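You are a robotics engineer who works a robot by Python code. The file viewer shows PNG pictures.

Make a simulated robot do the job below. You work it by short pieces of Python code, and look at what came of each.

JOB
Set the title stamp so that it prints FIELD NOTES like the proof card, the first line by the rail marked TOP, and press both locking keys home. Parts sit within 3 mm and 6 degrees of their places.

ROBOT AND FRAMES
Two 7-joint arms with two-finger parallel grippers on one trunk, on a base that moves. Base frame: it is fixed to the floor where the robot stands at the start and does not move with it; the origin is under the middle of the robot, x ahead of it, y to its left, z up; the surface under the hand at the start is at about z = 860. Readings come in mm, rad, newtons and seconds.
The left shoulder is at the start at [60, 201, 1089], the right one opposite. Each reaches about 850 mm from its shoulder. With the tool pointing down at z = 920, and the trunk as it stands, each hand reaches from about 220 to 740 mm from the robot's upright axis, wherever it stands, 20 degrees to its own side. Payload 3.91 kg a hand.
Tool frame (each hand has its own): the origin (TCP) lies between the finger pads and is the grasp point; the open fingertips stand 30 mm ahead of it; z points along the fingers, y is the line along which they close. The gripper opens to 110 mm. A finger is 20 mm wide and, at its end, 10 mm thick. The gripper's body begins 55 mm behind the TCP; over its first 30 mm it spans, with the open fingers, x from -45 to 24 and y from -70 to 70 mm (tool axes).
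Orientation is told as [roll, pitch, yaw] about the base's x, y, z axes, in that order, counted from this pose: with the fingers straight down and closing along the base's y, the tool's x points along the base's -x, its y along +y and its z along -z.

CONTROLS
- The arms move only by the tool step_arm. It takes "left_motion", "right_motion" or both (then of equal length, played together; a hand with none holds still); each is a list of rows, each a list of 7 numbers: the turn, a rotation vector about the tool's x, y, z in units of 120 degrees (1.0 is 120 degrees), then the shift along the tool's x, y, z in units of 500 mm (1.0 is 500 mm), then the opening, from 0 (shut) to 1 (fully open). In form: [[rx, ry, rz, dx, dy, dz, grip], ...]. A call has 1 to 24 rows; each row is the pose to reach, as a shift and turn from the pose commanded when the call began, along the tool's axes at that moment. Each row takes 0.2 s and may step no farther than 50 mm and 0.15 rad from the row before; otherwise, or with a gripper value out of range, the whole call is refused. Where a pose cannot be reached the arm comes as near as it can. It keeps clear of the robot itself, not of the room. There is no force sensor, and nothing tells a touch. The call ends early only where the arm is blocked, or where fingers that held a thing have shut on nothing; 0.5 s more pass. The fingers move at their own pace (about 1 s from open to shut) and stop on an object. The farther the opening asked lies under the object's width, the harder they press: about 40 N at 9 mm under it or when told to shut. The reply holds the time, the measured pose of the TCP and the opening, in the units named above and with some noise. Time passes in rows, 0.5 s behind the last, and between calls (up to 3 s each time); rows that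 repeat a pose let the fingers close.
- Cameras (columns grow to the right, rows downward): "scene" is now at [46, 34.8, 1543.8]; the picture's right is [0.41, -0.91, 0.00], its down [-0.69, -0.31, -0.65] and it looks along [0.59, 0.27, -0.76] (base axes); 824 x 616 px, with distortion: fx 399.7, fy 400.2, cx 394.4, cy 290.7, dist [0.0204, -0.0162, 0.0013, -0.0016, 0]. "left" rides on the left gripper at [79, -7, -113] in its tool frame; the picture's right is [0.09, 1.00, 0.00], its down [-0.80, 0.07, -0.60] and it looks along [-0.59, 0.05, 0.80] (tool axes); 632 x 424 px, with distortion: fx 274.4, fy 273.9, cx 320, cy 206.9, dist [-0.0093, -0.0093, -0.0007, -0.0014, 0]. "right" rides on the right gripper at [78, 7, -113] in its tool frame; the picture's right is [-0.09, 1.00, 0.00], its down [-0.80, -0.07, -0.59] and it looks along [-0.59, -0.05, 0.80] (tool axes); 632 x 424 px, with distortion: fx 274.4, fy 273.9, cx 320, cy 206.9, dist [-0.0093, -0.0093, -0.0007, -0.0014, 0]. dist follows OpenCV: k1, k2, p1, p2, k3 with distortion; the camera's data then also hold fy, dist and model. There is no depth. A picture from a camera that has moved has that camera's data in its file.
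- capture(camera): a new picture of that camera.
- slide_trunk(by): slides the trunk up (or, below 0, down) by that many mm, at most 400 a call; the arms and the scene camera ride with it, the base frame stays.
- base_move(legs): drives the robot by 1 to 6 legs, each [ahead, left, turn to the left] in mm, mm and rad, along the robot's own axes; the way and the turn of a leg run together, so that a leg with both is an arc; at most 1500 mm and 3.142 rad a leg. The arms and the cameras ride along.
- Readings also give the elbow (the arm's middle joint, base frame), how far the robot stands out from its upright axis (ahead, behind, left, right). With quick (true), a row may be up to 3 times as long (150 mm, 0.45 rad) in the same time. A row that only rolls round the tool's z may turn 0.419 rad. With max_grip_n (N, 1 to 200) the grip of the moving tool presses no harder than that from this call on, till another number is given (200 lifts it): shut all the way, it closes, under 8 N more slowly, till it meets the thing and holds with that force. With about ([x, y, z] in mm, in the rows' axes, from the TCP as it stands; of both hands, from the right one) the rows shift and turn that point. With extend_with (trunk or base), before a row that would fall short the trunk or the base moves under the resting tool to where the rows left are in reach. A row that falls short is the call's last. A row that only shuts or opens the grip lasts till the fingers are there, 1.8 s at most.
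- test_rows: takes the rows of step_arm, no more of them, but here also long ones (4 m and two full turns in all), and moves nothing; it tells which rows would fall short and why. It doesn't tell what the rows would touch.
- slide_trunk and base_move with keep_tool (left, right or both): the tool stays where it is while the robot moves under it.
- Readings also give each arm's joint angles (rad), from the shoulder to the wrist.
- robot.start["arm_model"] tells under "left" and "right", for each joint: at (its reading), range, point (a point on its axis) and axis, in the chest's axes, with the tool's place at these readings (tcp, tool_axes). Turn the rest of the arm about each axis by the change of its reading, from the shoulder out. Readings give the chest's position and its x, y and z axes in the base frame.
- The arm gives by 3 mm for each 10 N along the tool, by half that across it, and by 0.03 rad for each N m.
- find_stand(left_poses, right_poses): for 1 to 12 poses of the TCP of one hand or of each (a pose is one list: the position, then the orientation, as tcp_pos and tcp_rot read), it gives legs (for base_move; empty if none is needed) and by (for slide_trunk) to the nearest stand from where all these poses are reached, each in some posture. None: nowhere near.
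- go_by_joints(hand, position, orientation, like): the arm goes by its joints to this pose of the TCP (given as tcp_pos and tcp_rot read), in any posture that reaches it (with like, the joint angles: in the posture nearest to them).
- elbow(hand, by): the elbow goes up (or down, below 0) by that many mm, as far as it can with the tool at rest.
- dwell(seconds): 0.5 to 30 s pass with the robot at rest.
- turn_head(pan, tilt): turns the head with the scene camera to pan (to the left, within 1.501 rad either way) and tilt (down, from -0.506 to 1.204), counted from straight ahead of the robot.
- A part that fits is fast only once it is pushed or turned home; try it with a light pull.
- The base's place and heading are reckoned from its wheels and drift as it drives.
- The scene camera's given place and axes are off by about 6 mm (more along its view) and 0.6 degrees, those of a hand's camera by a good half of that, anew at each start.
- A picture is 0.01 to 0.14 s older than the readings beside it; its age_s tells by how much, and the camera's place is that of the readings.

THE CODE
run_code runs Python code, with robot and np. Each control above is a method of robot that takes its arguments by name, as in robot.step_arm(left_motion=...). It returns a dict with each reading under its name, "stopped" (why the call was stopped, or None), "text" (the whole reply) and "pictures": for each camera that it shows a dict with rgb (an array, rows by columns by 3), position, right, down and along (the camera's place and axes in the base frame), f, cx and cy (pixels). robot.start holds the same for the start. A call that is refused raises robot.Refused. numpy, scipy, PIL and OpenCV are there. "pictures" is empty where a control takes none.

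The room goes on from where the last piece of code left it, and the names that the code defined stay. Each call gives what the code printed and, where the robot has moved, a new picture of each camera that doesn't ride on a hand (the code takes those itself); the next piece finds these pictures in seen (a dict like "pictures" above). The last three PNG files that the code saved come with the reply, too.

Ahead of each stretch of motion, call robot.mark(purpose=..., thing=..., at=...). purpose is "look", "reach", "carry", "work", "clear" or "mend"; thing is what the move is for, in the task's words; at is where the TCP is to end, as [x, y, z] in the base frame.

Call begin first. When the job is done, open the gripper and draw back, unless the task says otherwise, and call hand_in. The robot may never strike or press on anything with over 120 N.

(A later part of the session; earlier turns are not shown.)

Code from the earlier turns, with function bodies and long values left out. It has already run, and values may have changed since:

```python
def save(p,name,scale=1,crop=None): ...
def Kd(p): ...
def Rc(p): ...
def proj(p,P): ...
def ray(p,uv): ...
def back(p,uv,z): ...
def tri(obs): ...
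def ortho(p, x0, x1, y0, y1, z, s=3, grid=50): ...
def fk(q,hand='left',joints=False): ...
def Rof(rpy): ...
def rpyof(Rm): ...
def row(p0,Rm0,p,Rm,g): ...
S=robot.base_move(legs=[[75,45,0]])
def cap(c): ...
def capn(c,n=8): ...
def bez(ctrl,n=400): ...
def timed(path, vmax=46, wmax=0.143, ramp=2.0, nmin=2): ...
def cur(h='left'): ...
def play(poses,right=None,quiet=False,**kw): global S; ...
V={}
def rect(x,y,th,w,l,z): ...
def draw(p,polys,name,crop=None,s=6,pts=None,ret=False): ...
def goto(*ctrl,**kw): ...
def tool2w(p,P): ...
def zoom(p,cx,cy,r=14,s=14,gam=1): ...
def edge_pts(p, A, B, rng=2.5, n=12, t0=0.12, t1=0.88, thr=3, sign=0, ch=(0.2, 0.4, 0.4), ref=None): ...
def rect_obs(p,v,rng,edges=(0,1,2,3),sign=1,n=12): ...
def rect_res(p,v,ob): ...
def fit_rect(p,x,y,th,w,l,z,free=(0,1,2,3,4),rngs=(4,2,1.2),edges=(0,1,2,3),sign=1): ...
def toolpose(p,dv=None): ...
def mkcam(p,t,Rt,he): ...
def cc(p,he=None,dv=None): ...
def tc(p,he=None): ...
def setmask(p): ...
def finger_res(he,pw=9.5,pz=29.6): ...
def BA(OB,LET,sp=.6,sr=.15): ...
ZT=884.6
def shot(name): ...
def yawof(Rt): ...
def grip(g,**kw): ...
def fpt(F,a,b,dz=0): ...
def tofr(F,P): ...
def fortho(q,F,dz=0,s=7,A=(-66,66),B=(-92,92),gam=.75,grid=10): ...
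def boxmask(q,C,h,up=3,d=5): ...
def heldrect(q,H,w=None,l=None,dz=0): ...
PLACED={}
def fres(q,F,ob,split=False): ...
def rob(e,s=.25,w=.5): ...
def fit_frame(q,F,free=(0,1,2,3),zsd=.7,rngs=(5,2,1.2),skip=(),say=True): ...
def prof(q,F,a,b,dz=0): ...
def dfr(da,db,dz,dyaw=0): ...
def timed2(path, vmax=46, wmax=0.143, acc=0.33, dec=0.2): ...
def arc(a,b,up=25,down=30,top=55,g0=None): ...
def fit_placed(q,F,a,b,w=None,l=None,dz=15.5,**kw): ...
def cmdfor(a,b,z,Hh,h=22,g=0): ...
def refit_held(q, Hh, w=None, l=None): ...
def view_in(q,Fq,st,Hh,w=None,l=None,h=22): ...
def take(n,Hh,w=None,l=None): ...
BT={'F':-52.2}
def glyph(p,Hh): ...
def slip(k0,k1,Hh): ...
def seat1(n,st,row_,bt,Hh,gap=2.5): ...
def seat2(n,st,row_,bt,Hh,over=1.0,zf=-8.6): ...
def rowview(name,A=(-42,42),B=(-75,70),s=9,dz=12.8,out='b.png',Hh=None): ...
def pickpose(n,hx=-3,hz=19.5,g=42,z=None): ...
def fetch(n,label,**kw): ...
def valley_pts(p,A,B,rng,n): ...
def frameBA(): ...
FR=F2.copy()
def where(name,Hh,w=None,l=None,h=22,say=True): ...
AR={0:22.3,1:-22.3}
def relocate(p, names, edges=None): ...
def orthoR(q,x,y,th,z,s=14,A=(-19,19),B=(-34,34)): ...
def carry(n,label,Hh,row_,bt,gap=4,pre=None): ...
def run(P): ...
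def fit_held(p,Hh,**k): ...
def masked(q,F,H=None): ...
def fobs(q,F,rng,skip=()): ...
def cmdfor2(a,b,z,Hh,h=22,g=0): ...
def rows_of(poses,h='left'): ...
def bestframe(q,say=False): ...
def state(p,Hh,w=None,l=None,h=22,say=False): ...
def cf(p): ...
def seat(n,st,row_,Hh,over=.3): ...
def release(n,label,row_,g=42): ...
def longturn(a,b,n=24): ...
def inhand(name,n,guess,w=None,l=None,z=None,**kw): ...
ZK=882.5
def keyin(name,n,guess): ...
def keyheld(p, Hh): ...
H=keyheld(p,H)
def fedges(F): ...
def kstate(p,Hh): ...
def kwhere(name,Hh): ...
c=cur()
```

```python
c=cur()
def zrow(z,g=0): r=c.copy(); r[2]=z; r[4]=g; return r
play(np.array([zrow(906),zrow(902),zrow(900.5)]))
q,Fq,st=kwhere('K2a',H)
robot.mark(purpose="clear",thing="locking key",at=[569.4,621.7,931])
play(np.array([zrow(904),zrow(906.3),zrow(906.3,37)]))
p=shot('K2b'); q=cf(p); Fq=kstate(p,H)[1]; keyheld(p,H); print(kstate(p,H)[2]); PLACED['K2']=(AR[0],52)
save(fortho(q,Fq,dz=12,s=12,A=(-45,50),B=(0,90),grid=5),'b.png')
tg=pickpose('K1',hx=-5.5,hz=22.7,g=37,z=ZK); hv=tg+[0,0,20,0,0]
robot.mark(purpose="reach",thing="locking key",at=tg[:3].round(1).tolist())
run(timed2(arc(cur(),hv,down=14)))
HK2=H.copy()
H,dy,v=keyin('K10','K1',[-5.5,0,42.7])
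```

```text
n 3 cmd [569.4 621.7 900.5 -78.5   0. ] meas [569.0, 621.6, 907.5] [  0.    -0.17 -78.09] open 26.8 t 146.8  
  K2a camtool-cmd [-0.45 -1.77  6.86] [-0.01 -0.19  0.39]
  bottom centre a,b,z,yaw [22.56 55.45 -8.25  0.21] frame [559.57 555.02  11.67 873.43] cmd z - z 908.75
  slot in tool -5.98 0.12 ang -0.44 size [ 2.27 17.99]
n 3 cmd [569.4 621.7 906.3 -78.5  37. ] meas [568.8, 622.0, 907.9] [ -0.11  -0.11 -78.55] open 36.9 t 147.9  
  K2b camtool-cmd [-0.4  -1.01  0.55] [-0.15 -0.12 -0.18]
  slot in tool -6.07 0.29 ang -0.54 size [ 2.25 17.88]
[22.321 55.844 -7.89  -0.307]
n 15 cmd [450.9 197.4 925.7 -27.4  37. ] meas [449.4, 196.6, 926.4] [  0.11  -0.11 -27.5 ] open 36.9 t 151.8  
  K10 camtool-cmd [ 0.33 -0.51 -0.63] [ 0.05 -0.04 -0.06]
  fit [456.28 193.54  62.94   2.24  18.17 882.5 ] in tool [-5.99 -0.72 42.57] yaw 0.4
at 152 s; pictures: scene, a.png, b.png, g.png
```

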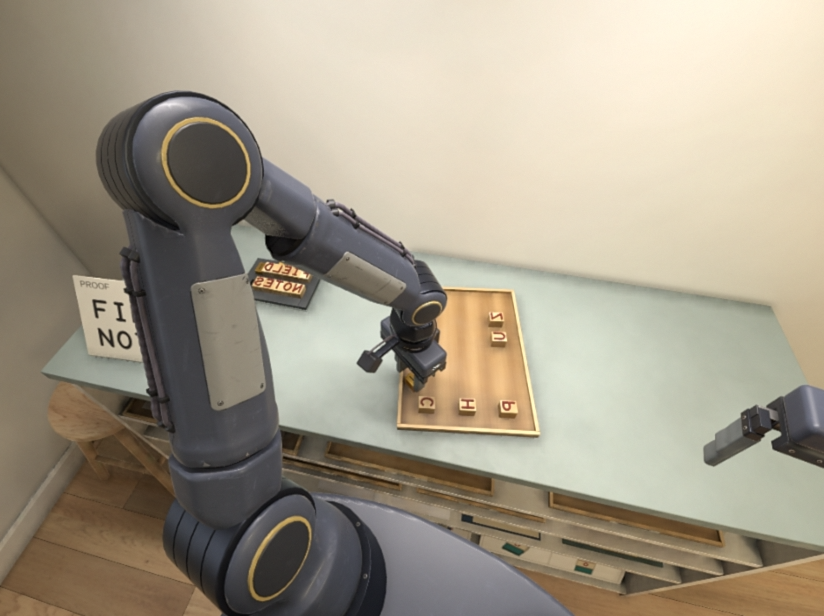

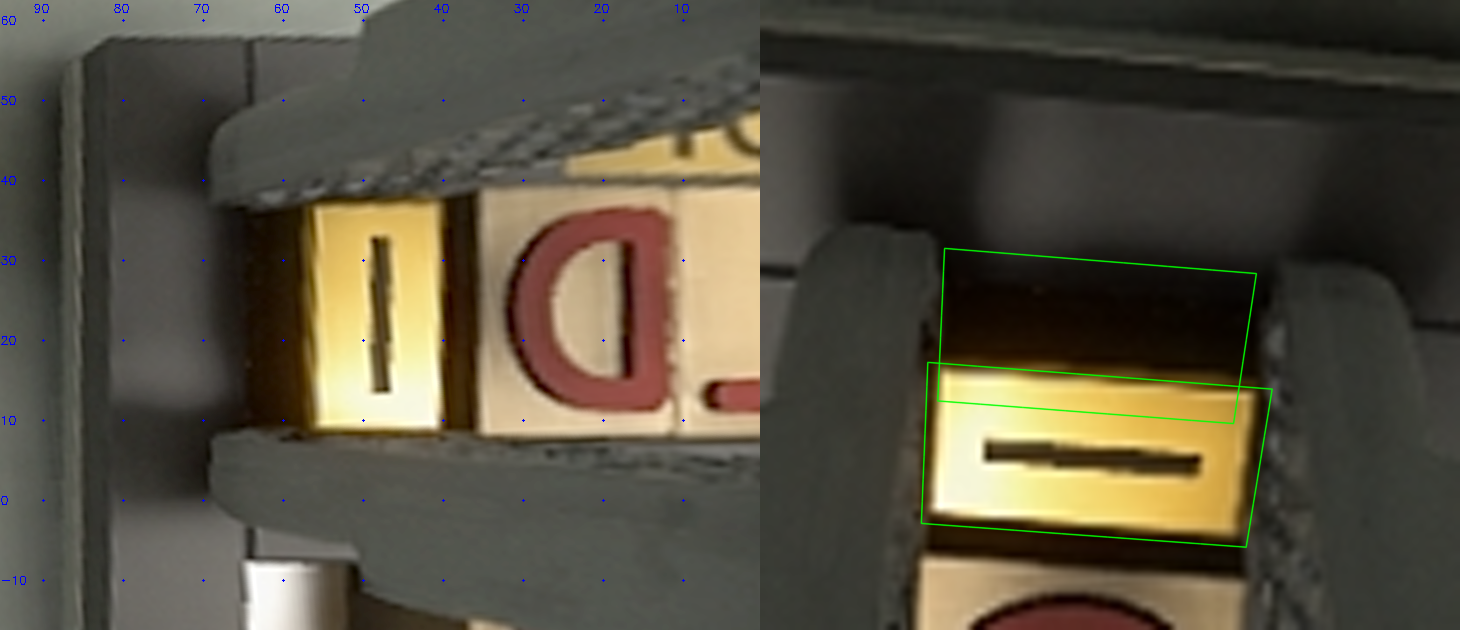

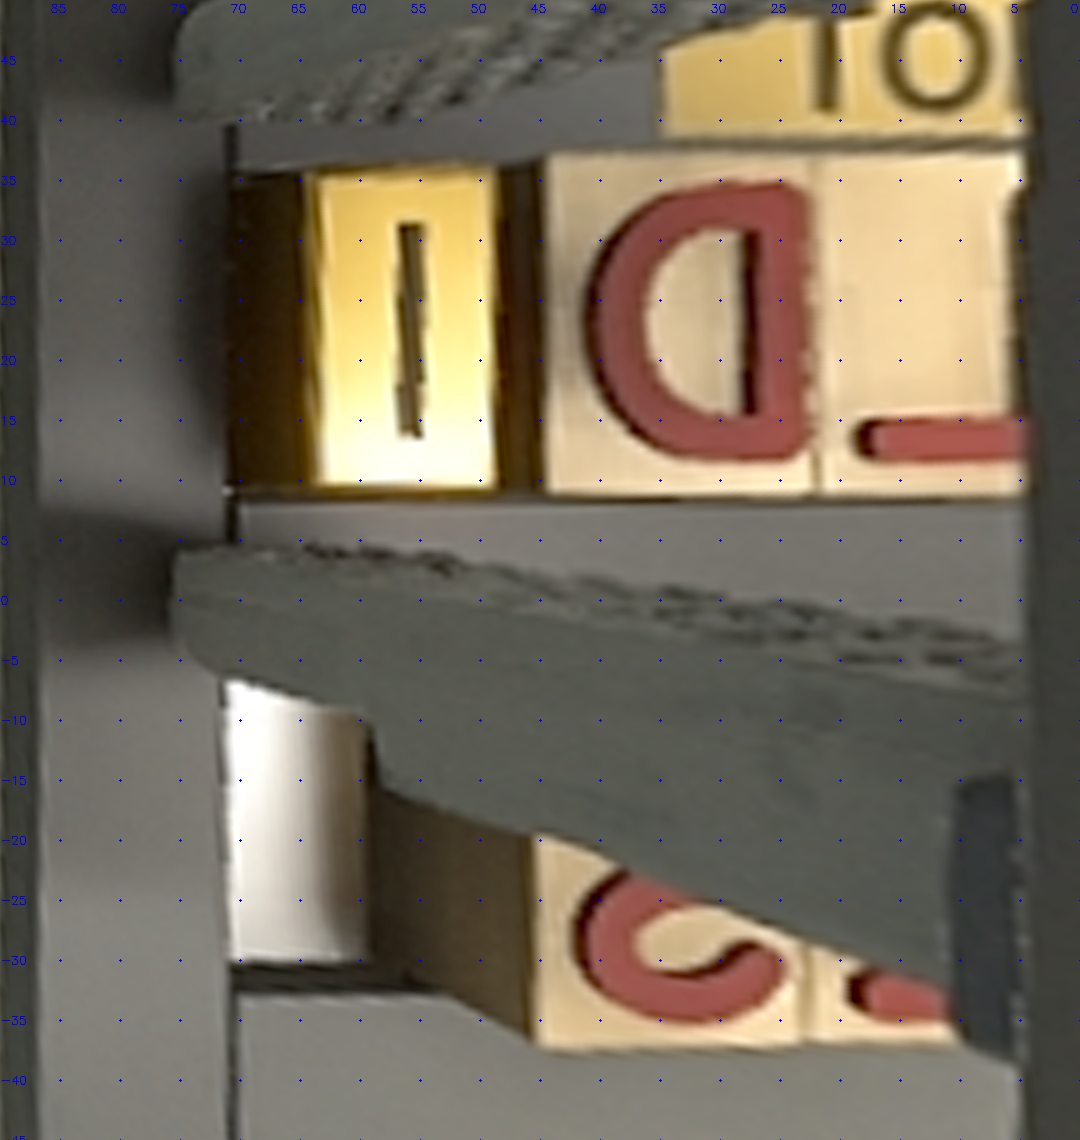

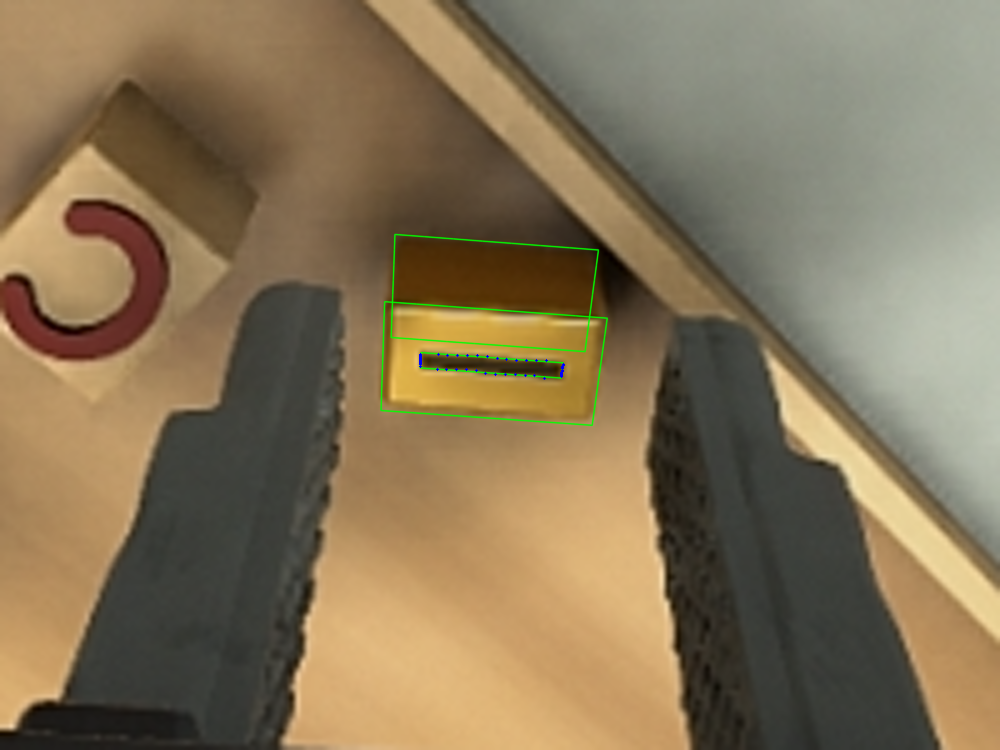

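```python
q=cc(V['K10']); cC=q['Rt'].T@(back(q,(266,152.6),ZT)-q['t']); print('C corner in tool',cC); assert cC[1]<-32
c=cur()
play(np.array([c+[0,0,-19.8*b_,0,0] for b_ in (.15,.5,.85,1)]))
H,dy,v=keyin('K11','K1',[-5.8,0,22.7])
```

```text
C corner in tool [  6.078 -32.957  40.434]
n 4 cmd [450.9 197.4 905.9 -27.4  37. ] meas [450.3, 196.9, 908.3] [  0.11  -0.06 -27.5 ] open 36.9 t 153.1  
  K11 camtool-cmd [ 0.68 -1.09  0.02] [ 0.05 -0.08 -0.1 ]
  fit [456.8  193.05  62.35   2.33  18.02 882.5 ] in tool [-6.1  -0.54 23.43] yaw -0.15
at 153 s; pictures: scene, g.png
```

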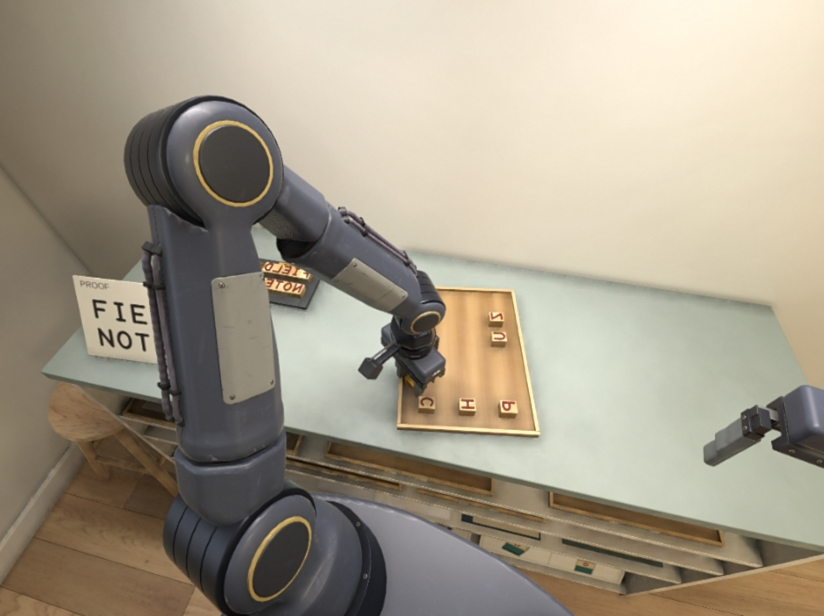

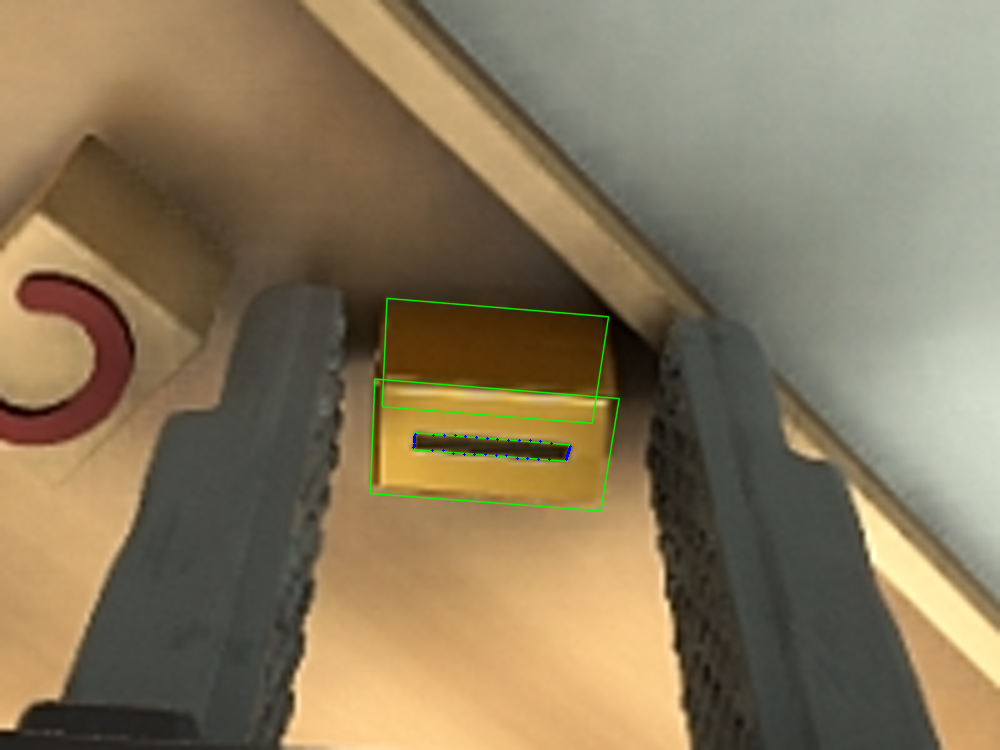

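```python
grip(0); p=shot('K12'); assert 23.5<S['left_opening']<29.5
H[2]=23.8; H=keyheld(p,H)
tg=cmdfor(AR[1]-.6,BT['K1']+2.0,5,H,h=20)
robot.mark(purpose="carry",thing="locking key",at=cmdfor(AR[1],BT['K1'],-8.2,H,h=20)[:3].round(1).tolist())
path=arc(cur(),tg); u=(path[:,1]-path[0,1])/(path[-1,1]-path[0,1]); path[:,0]+=25*np.sin(np.pi*u)
run(timed2(path,dec=.15)); q,Fq,st=kwhere('K13',H)
save(fortho(q,Fq,s=8,A=(-62,62),B=(-10,100)),'b.png')
```

```text
n 1 cmd [450.9 197.4 905.9 -27.4   0. ] meas [450.3, 197.0, 908.6] [  0.06   0.06 -27.5 ] open 26.9 t 153.8  
  K12 camtool-cmd [ 0.81 -1.05  0.27] [ 0.06  0.03 -0.08]
  slot in tool -6.85 0.12 ang 0.04 size [ 2.34 18.06]
n 16 cmd [525.1 615.7 921.4 -78.5   0. ] meas [524.3, 613.7, 924.4] [  0.    -0.17 -78.27] open 26.9 t 158.1  
  K13 camtool-cmd [-0.71 -1.93  1.1 ] [-0.08 -0.19  0.24]
  bottom centre a,b,z,yaw [-21.84  57.29   5.34  -0.03] frame [558.98 555.15  11.77 873.46] cmd z - z 916.11
  slot in tool -6.86 0.11 ang 0.01 size [ 2.23 18.02]
at 158 s; pictures: scene, a.png, b.png
```

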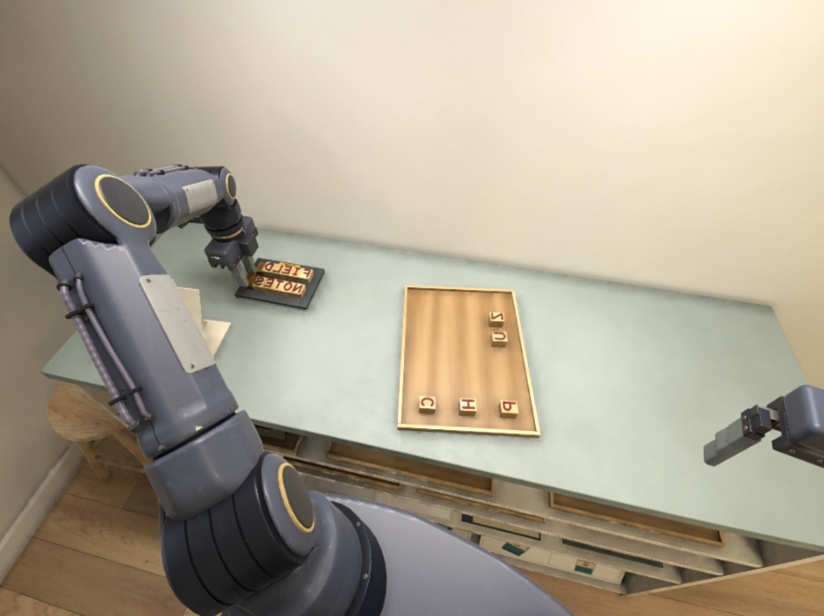

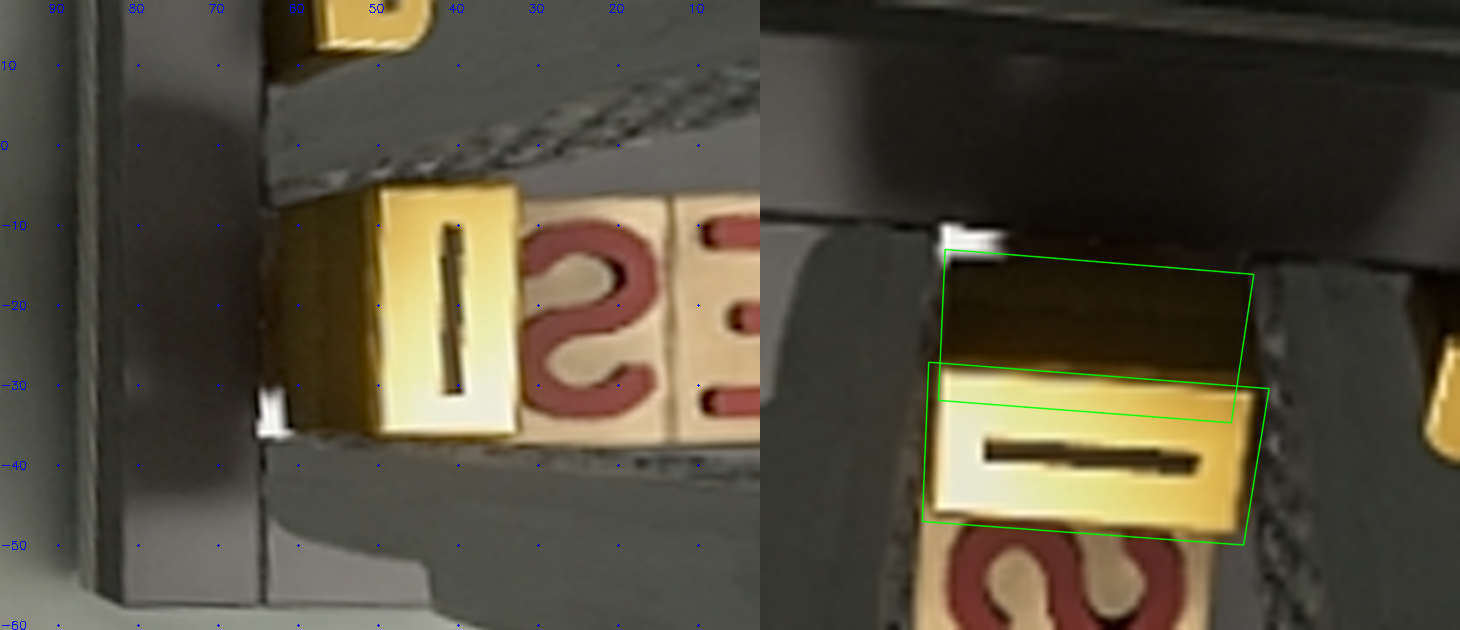

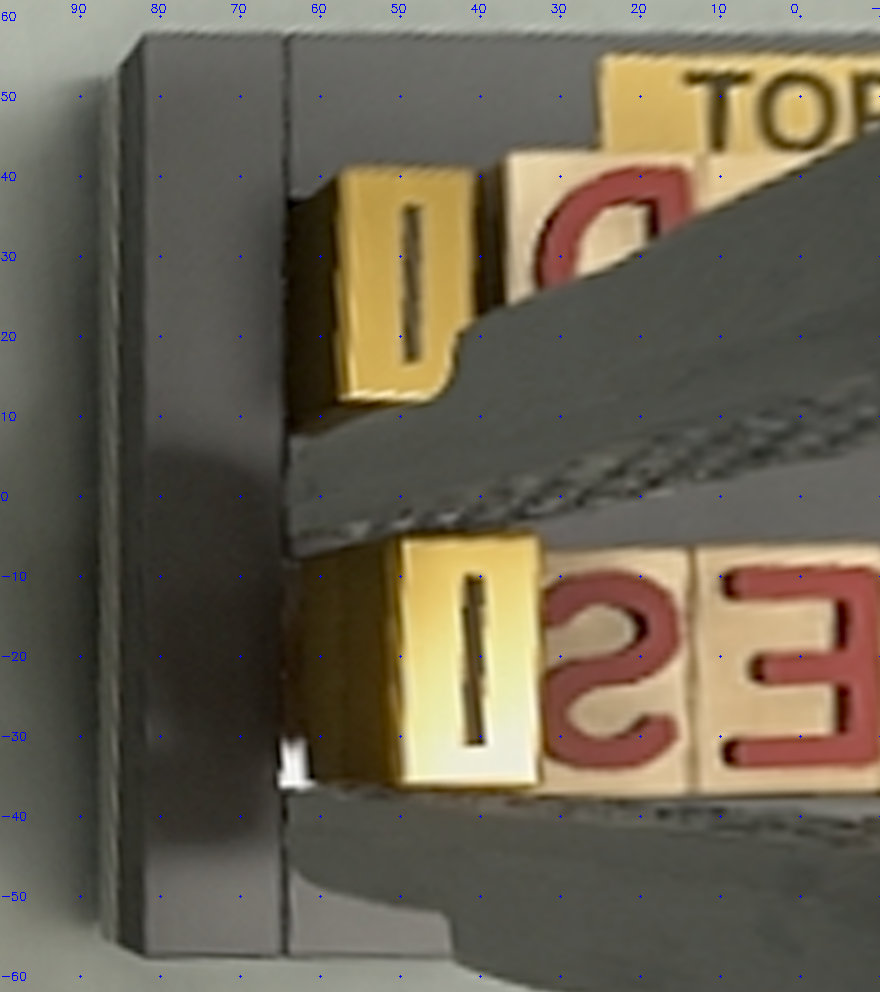

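```python
c=cur(); da=AR[1]-st[0]; db=55.1-st[1]; dz=-2.5-st[2]
play(np.array([c+dfr(da*a_,db*a_,dz*b_) for a_,b_ in ((.6,.1),(1,.3),(1,.52),(1,.76),(1,1))]))
q,Fq,st=kwhere('K14',H)
```

```text
n 5 cmd [525.1 613.5 913.6 -78.5   0. ] meas [524.5, 611.2, 915.4] [  0.06  -0.17 -78.27] open 26.9 t 159.4  
  K14 camtool-cmd [-1.1  -1.4   1.07] [ 0.13 -0.19  0.28]
  bottom centre a,b,z,yaw [-22.35  55.05  -2.02  -0.04] frame [558.88 555.82  11.82 872.95] cmd z - z 915.63
  slot in tool -6.85 0.11 ang -0.07 size [ 2.22 18.01]
at 159 s; pictures: scene, a.png
```

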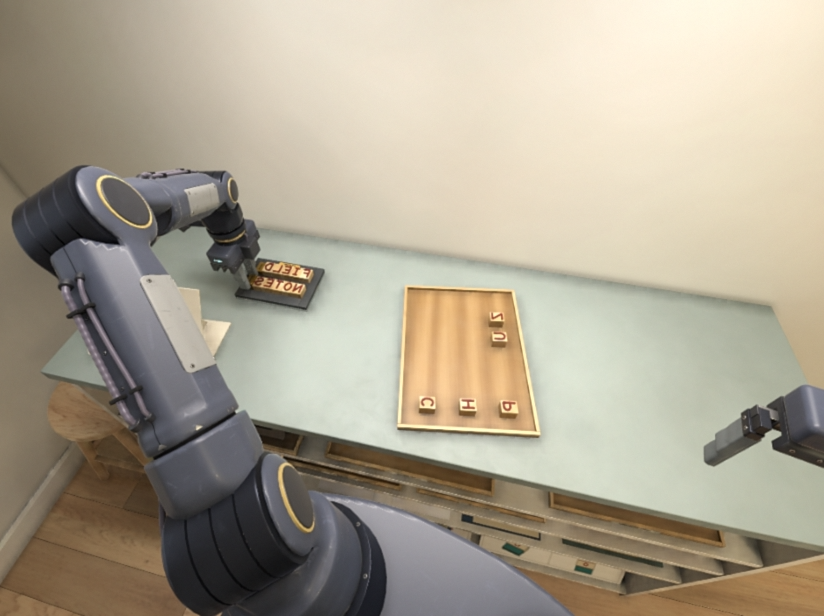

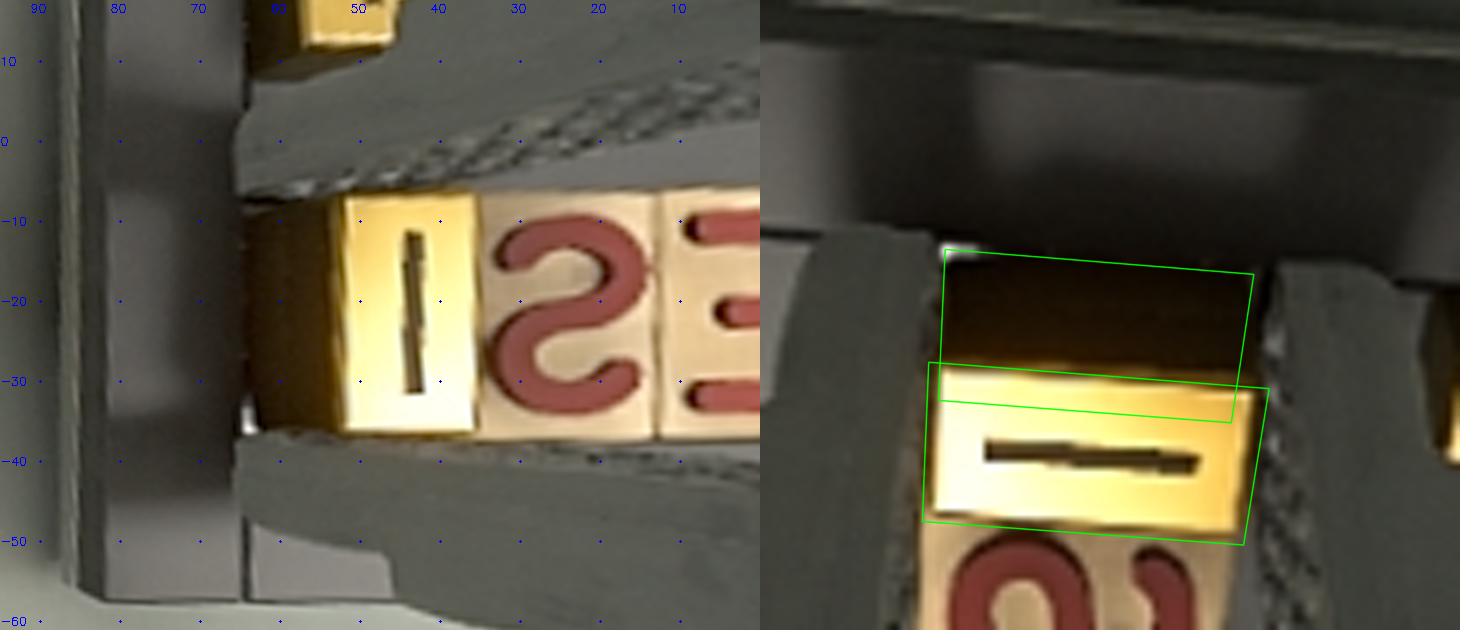

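```python
c=cur()+dfr(0,.3,0)
robot.mark(purpose="work",thing="locking key",at=[525.0,613.8,908])
play(np.array([zrow(z) for z in (912,909.5,907,904.5,902.3,901.2)]))
q,Fq,st=kwhere('K15',H)
```

```text
n 6 cmd [525.  613.8 901.2 -78.5   0. ] meas [524.5, 612.3, 909.4] [  0.06  -0.06 -78.21] open 26.9 t 160.7  
  K15 camtool-cmd [ 0.31 -1.87  7.02] [0.24 0.01 0.28]
  bottom centre a,b,z,yaw [-22.23  55.38  -9.05   0.07] frame [560.15 555.4   11.72 873.5 ] cmd z - z 910.25
  slot in tool -6.86 0.11 ang -0.02 size [ 2.22 18.02]
at 161 s; pictures: scene, a.png
```

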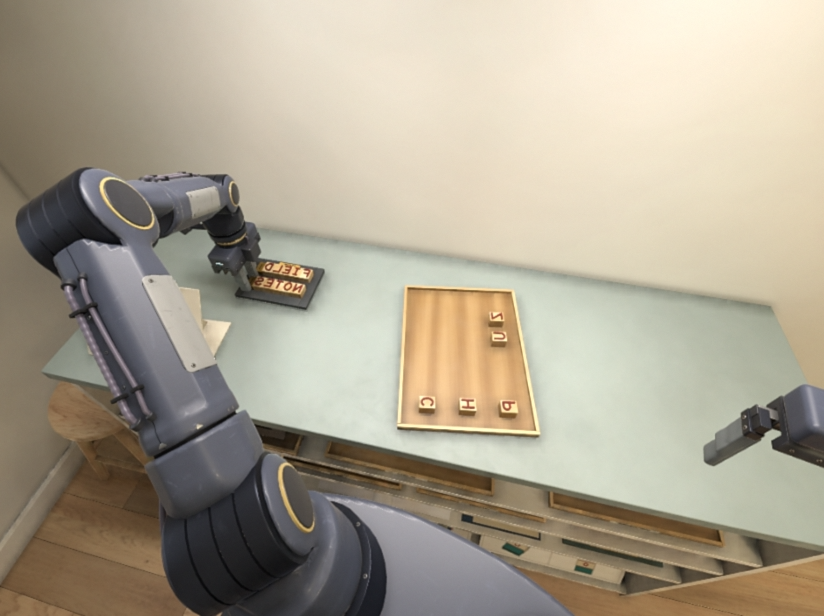

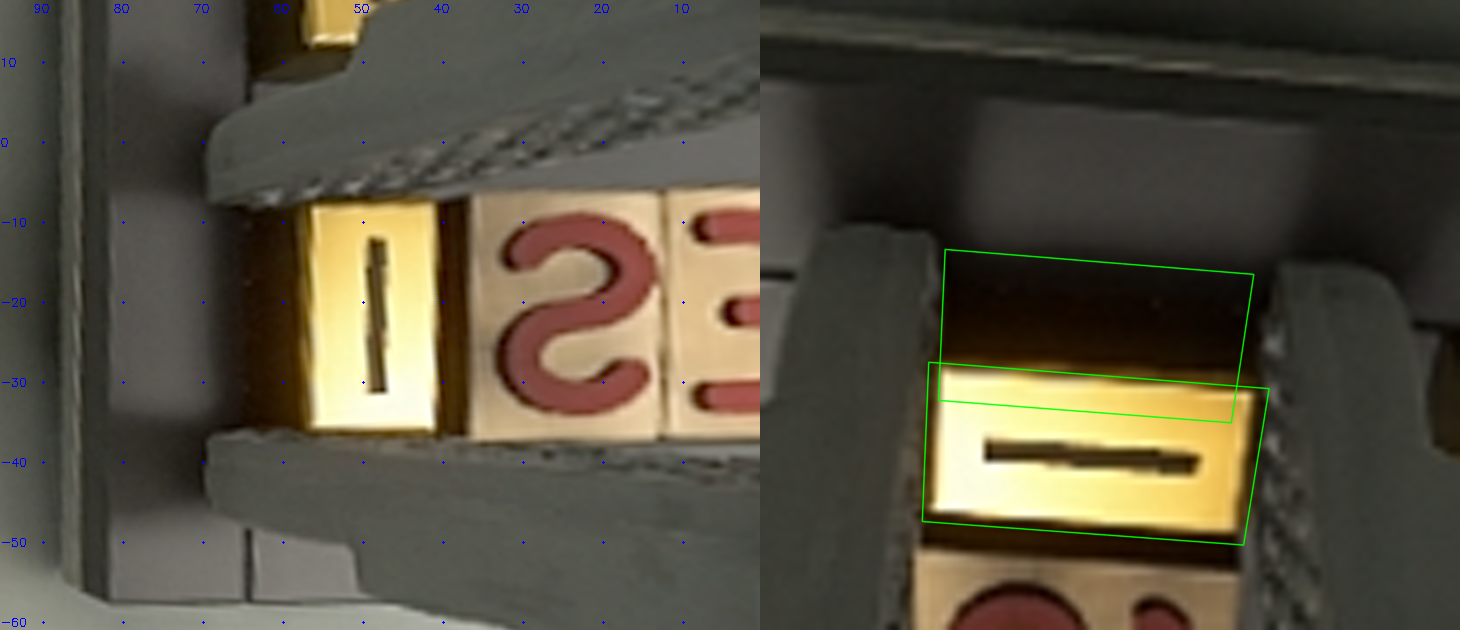

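```python
play(np.array([zrow(z) for z in (904.5,908,909.7,909.7)]))
q,Fq,st=kwhere('K16',H)
```

```text
n 4 cmd [525.  613.8 909.7 -78.5   0. ] meas [524.5, 612.4, 909.4] [  0.06  -0.17 -78.21] open 26.9 t 161.6  
  K16 camtool-cmd [ 0.23 -1.77 -1.43] [ 0.2  -0.03  0.27]
  bottom centre a,b,z,yaw [-22.26  55.37  -9.01   0.06] frame [560.06 555.47  11.71 873.52] cmd z - z 918.71
  slot in tool -6.86 0.11 ang -0.04 size [ 2.2  18.01]
at 162 s; pictures: scene, a.png
```

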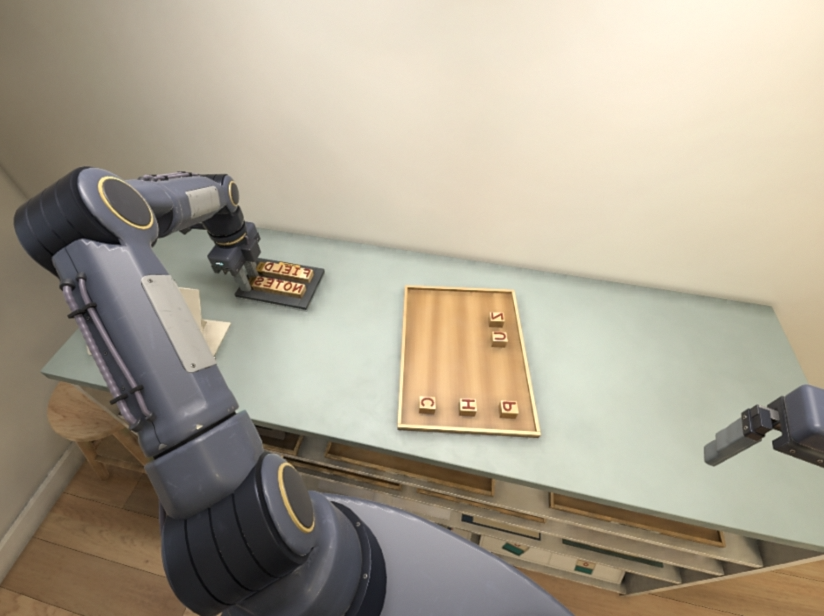

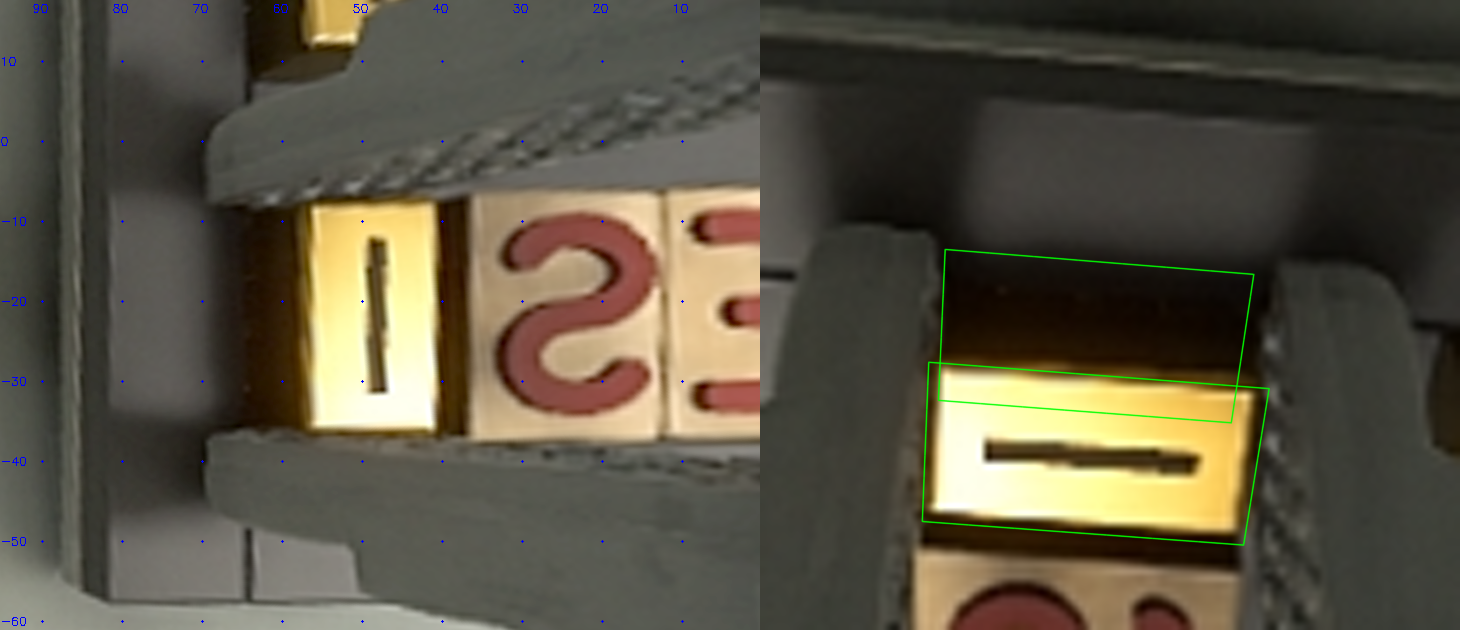

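```python
end=np.array([555,555,1060,-78.5,110.])
robot.mark(purpose="clear",thing="locking key",at=end[:3].tolist())
play(np.array([zrow(907.3),zrow(907.3,34)]))
p=shot('K17'); keyheld(p,H)
a=cur(); a1=a+[0,0,30,0,0]; path=np.vstack([np.linspace(a,a1,60)[:-1],bez([a1,a1+[0,0,60,0,40],end])])
run(timed2(path))
p=shot('end'); q=cf(p); PLACED['K1']=(AR[1],52); Fq=bestframe(masked(q,FR),say=True)
save(p,'l.png',2); im=fortho(q,Fq,dz=14,s=7,grid=10); save(im,'a.png')
save(fortho(q,Fq,dz=14,s=5,grid=0)[:,::-1].copy(),'b.png')
for r_ in (0,1):
    c_=fpt(Fq,AR[r_],55.5); v,e,uv=fit_rect(q,c_[0],c_[1],Fq[2],2,18,Fq[3]+12,sign=-1,rngs=(2,1.5,1)); print('key',tofr(Fq,v[:2]),v[2]-Fq[2])
```

```text
n 2 cmd [525.  613.8 907.3 -78.5  34. ] meas [524.0, 613.0, 909.5] [  0.06   0.34 -78.21] open 33.8 t 162.7  
  K17 camtool-cmd [-0.06 -1.72  0.09] [-0.05  0.3   0.28]
  slot in tool -7.35 0.93 ang 0.38 size [ 2.22 18.11]
n 8 cmd [ 555.   555.  1060.   -78.5  110. ] meas [554.7, 553.2, 1060.9] [ -0.17  -0.11 -78.44] open 107.8 t 165.1  
  end camtool-cmd [ 0.67 -2.16 -1.32] [-0.13  0.    0.01]
  frame [560.49 556.07  11.71 872.28] {'oT': (54, 0.03), 'oB': (54, 0.18), 'oR': (38, -0.15), 'lT': (16, 0.12), 'lL': (6, -0.11), 'lR': (6, -0.1), 'sL0': (6, -0.3), 'sL1': (7, -0.2), 'sL2': (7, -0.3), 'sR0': (5, 0.2), 'sR1': (5, 0.2), 'sR2': (6, 0.15), 't0': (6, 0.09), 't1': (6, 0.03), 't2': (6, 0.0), 't3': (6, 0.17)}
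key [22.387 55.278] -0.22845083496457086
key [-22.442  55.339] 0.13406470582835617
at 165 s; pictures: scene, l.png, a.png, b.png
```

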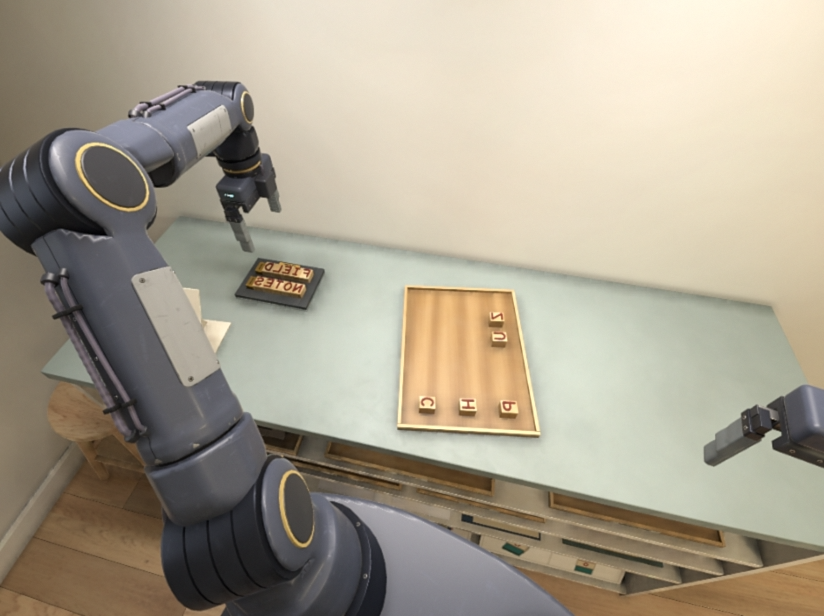

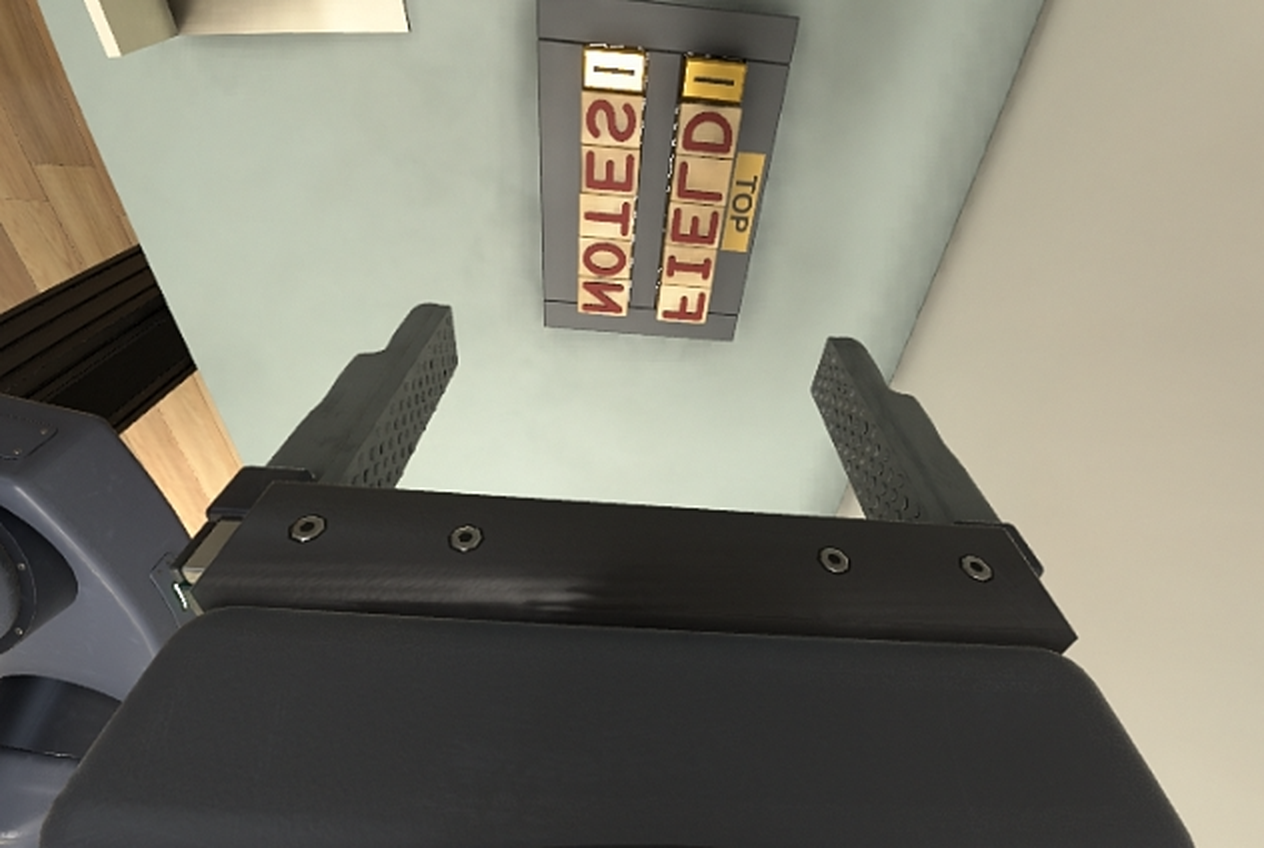

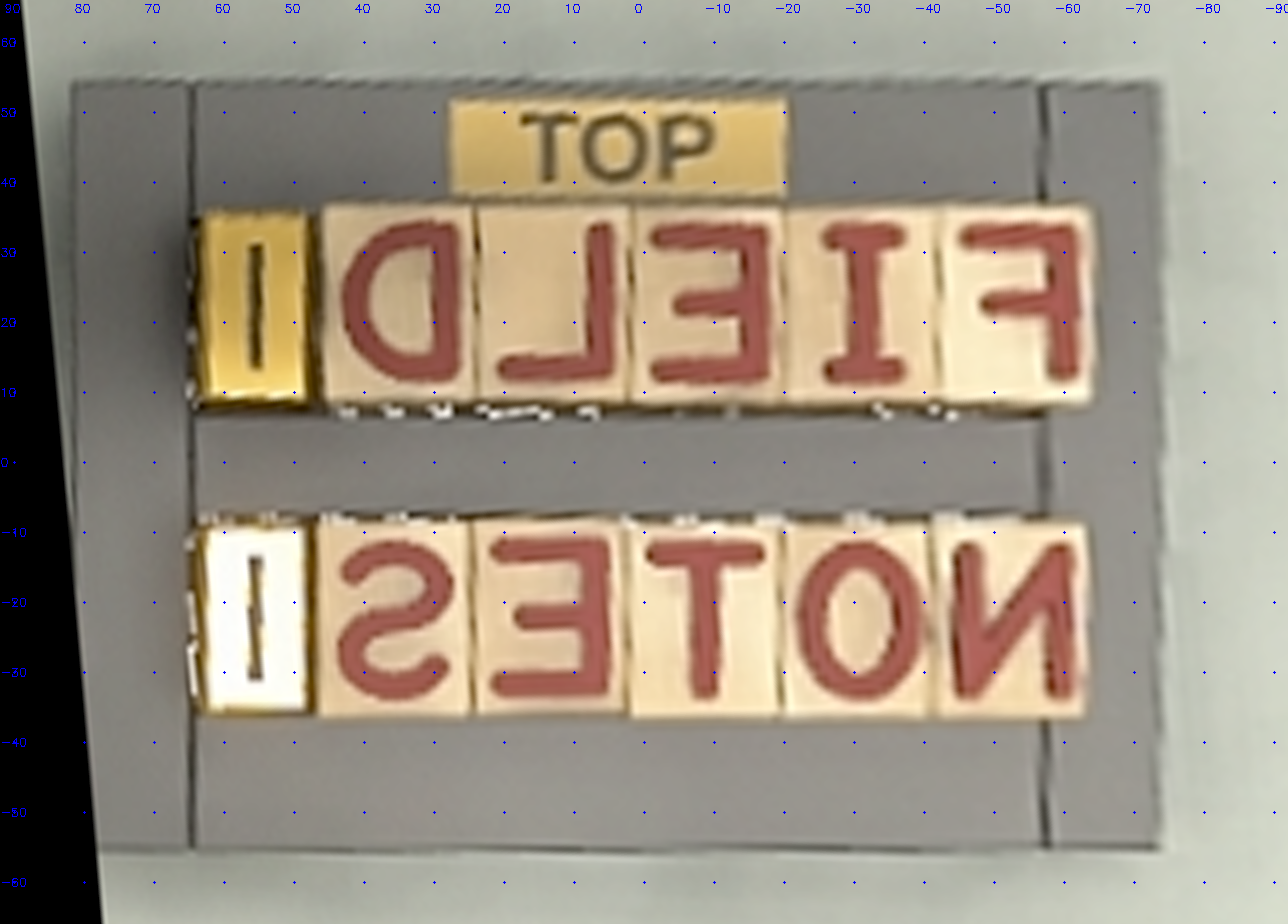

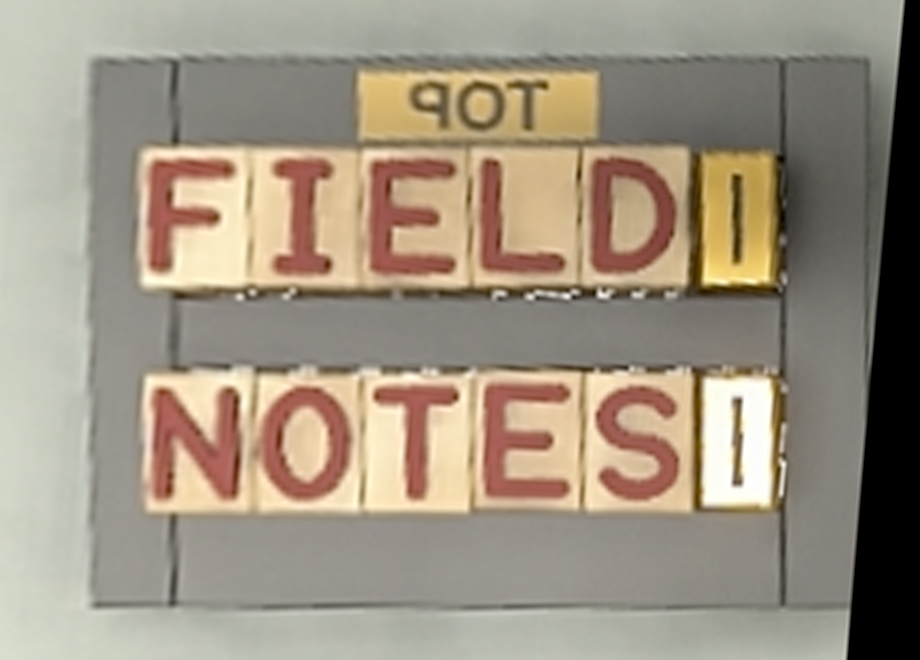

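Request:
hand_in()

```text
Handed in.
```

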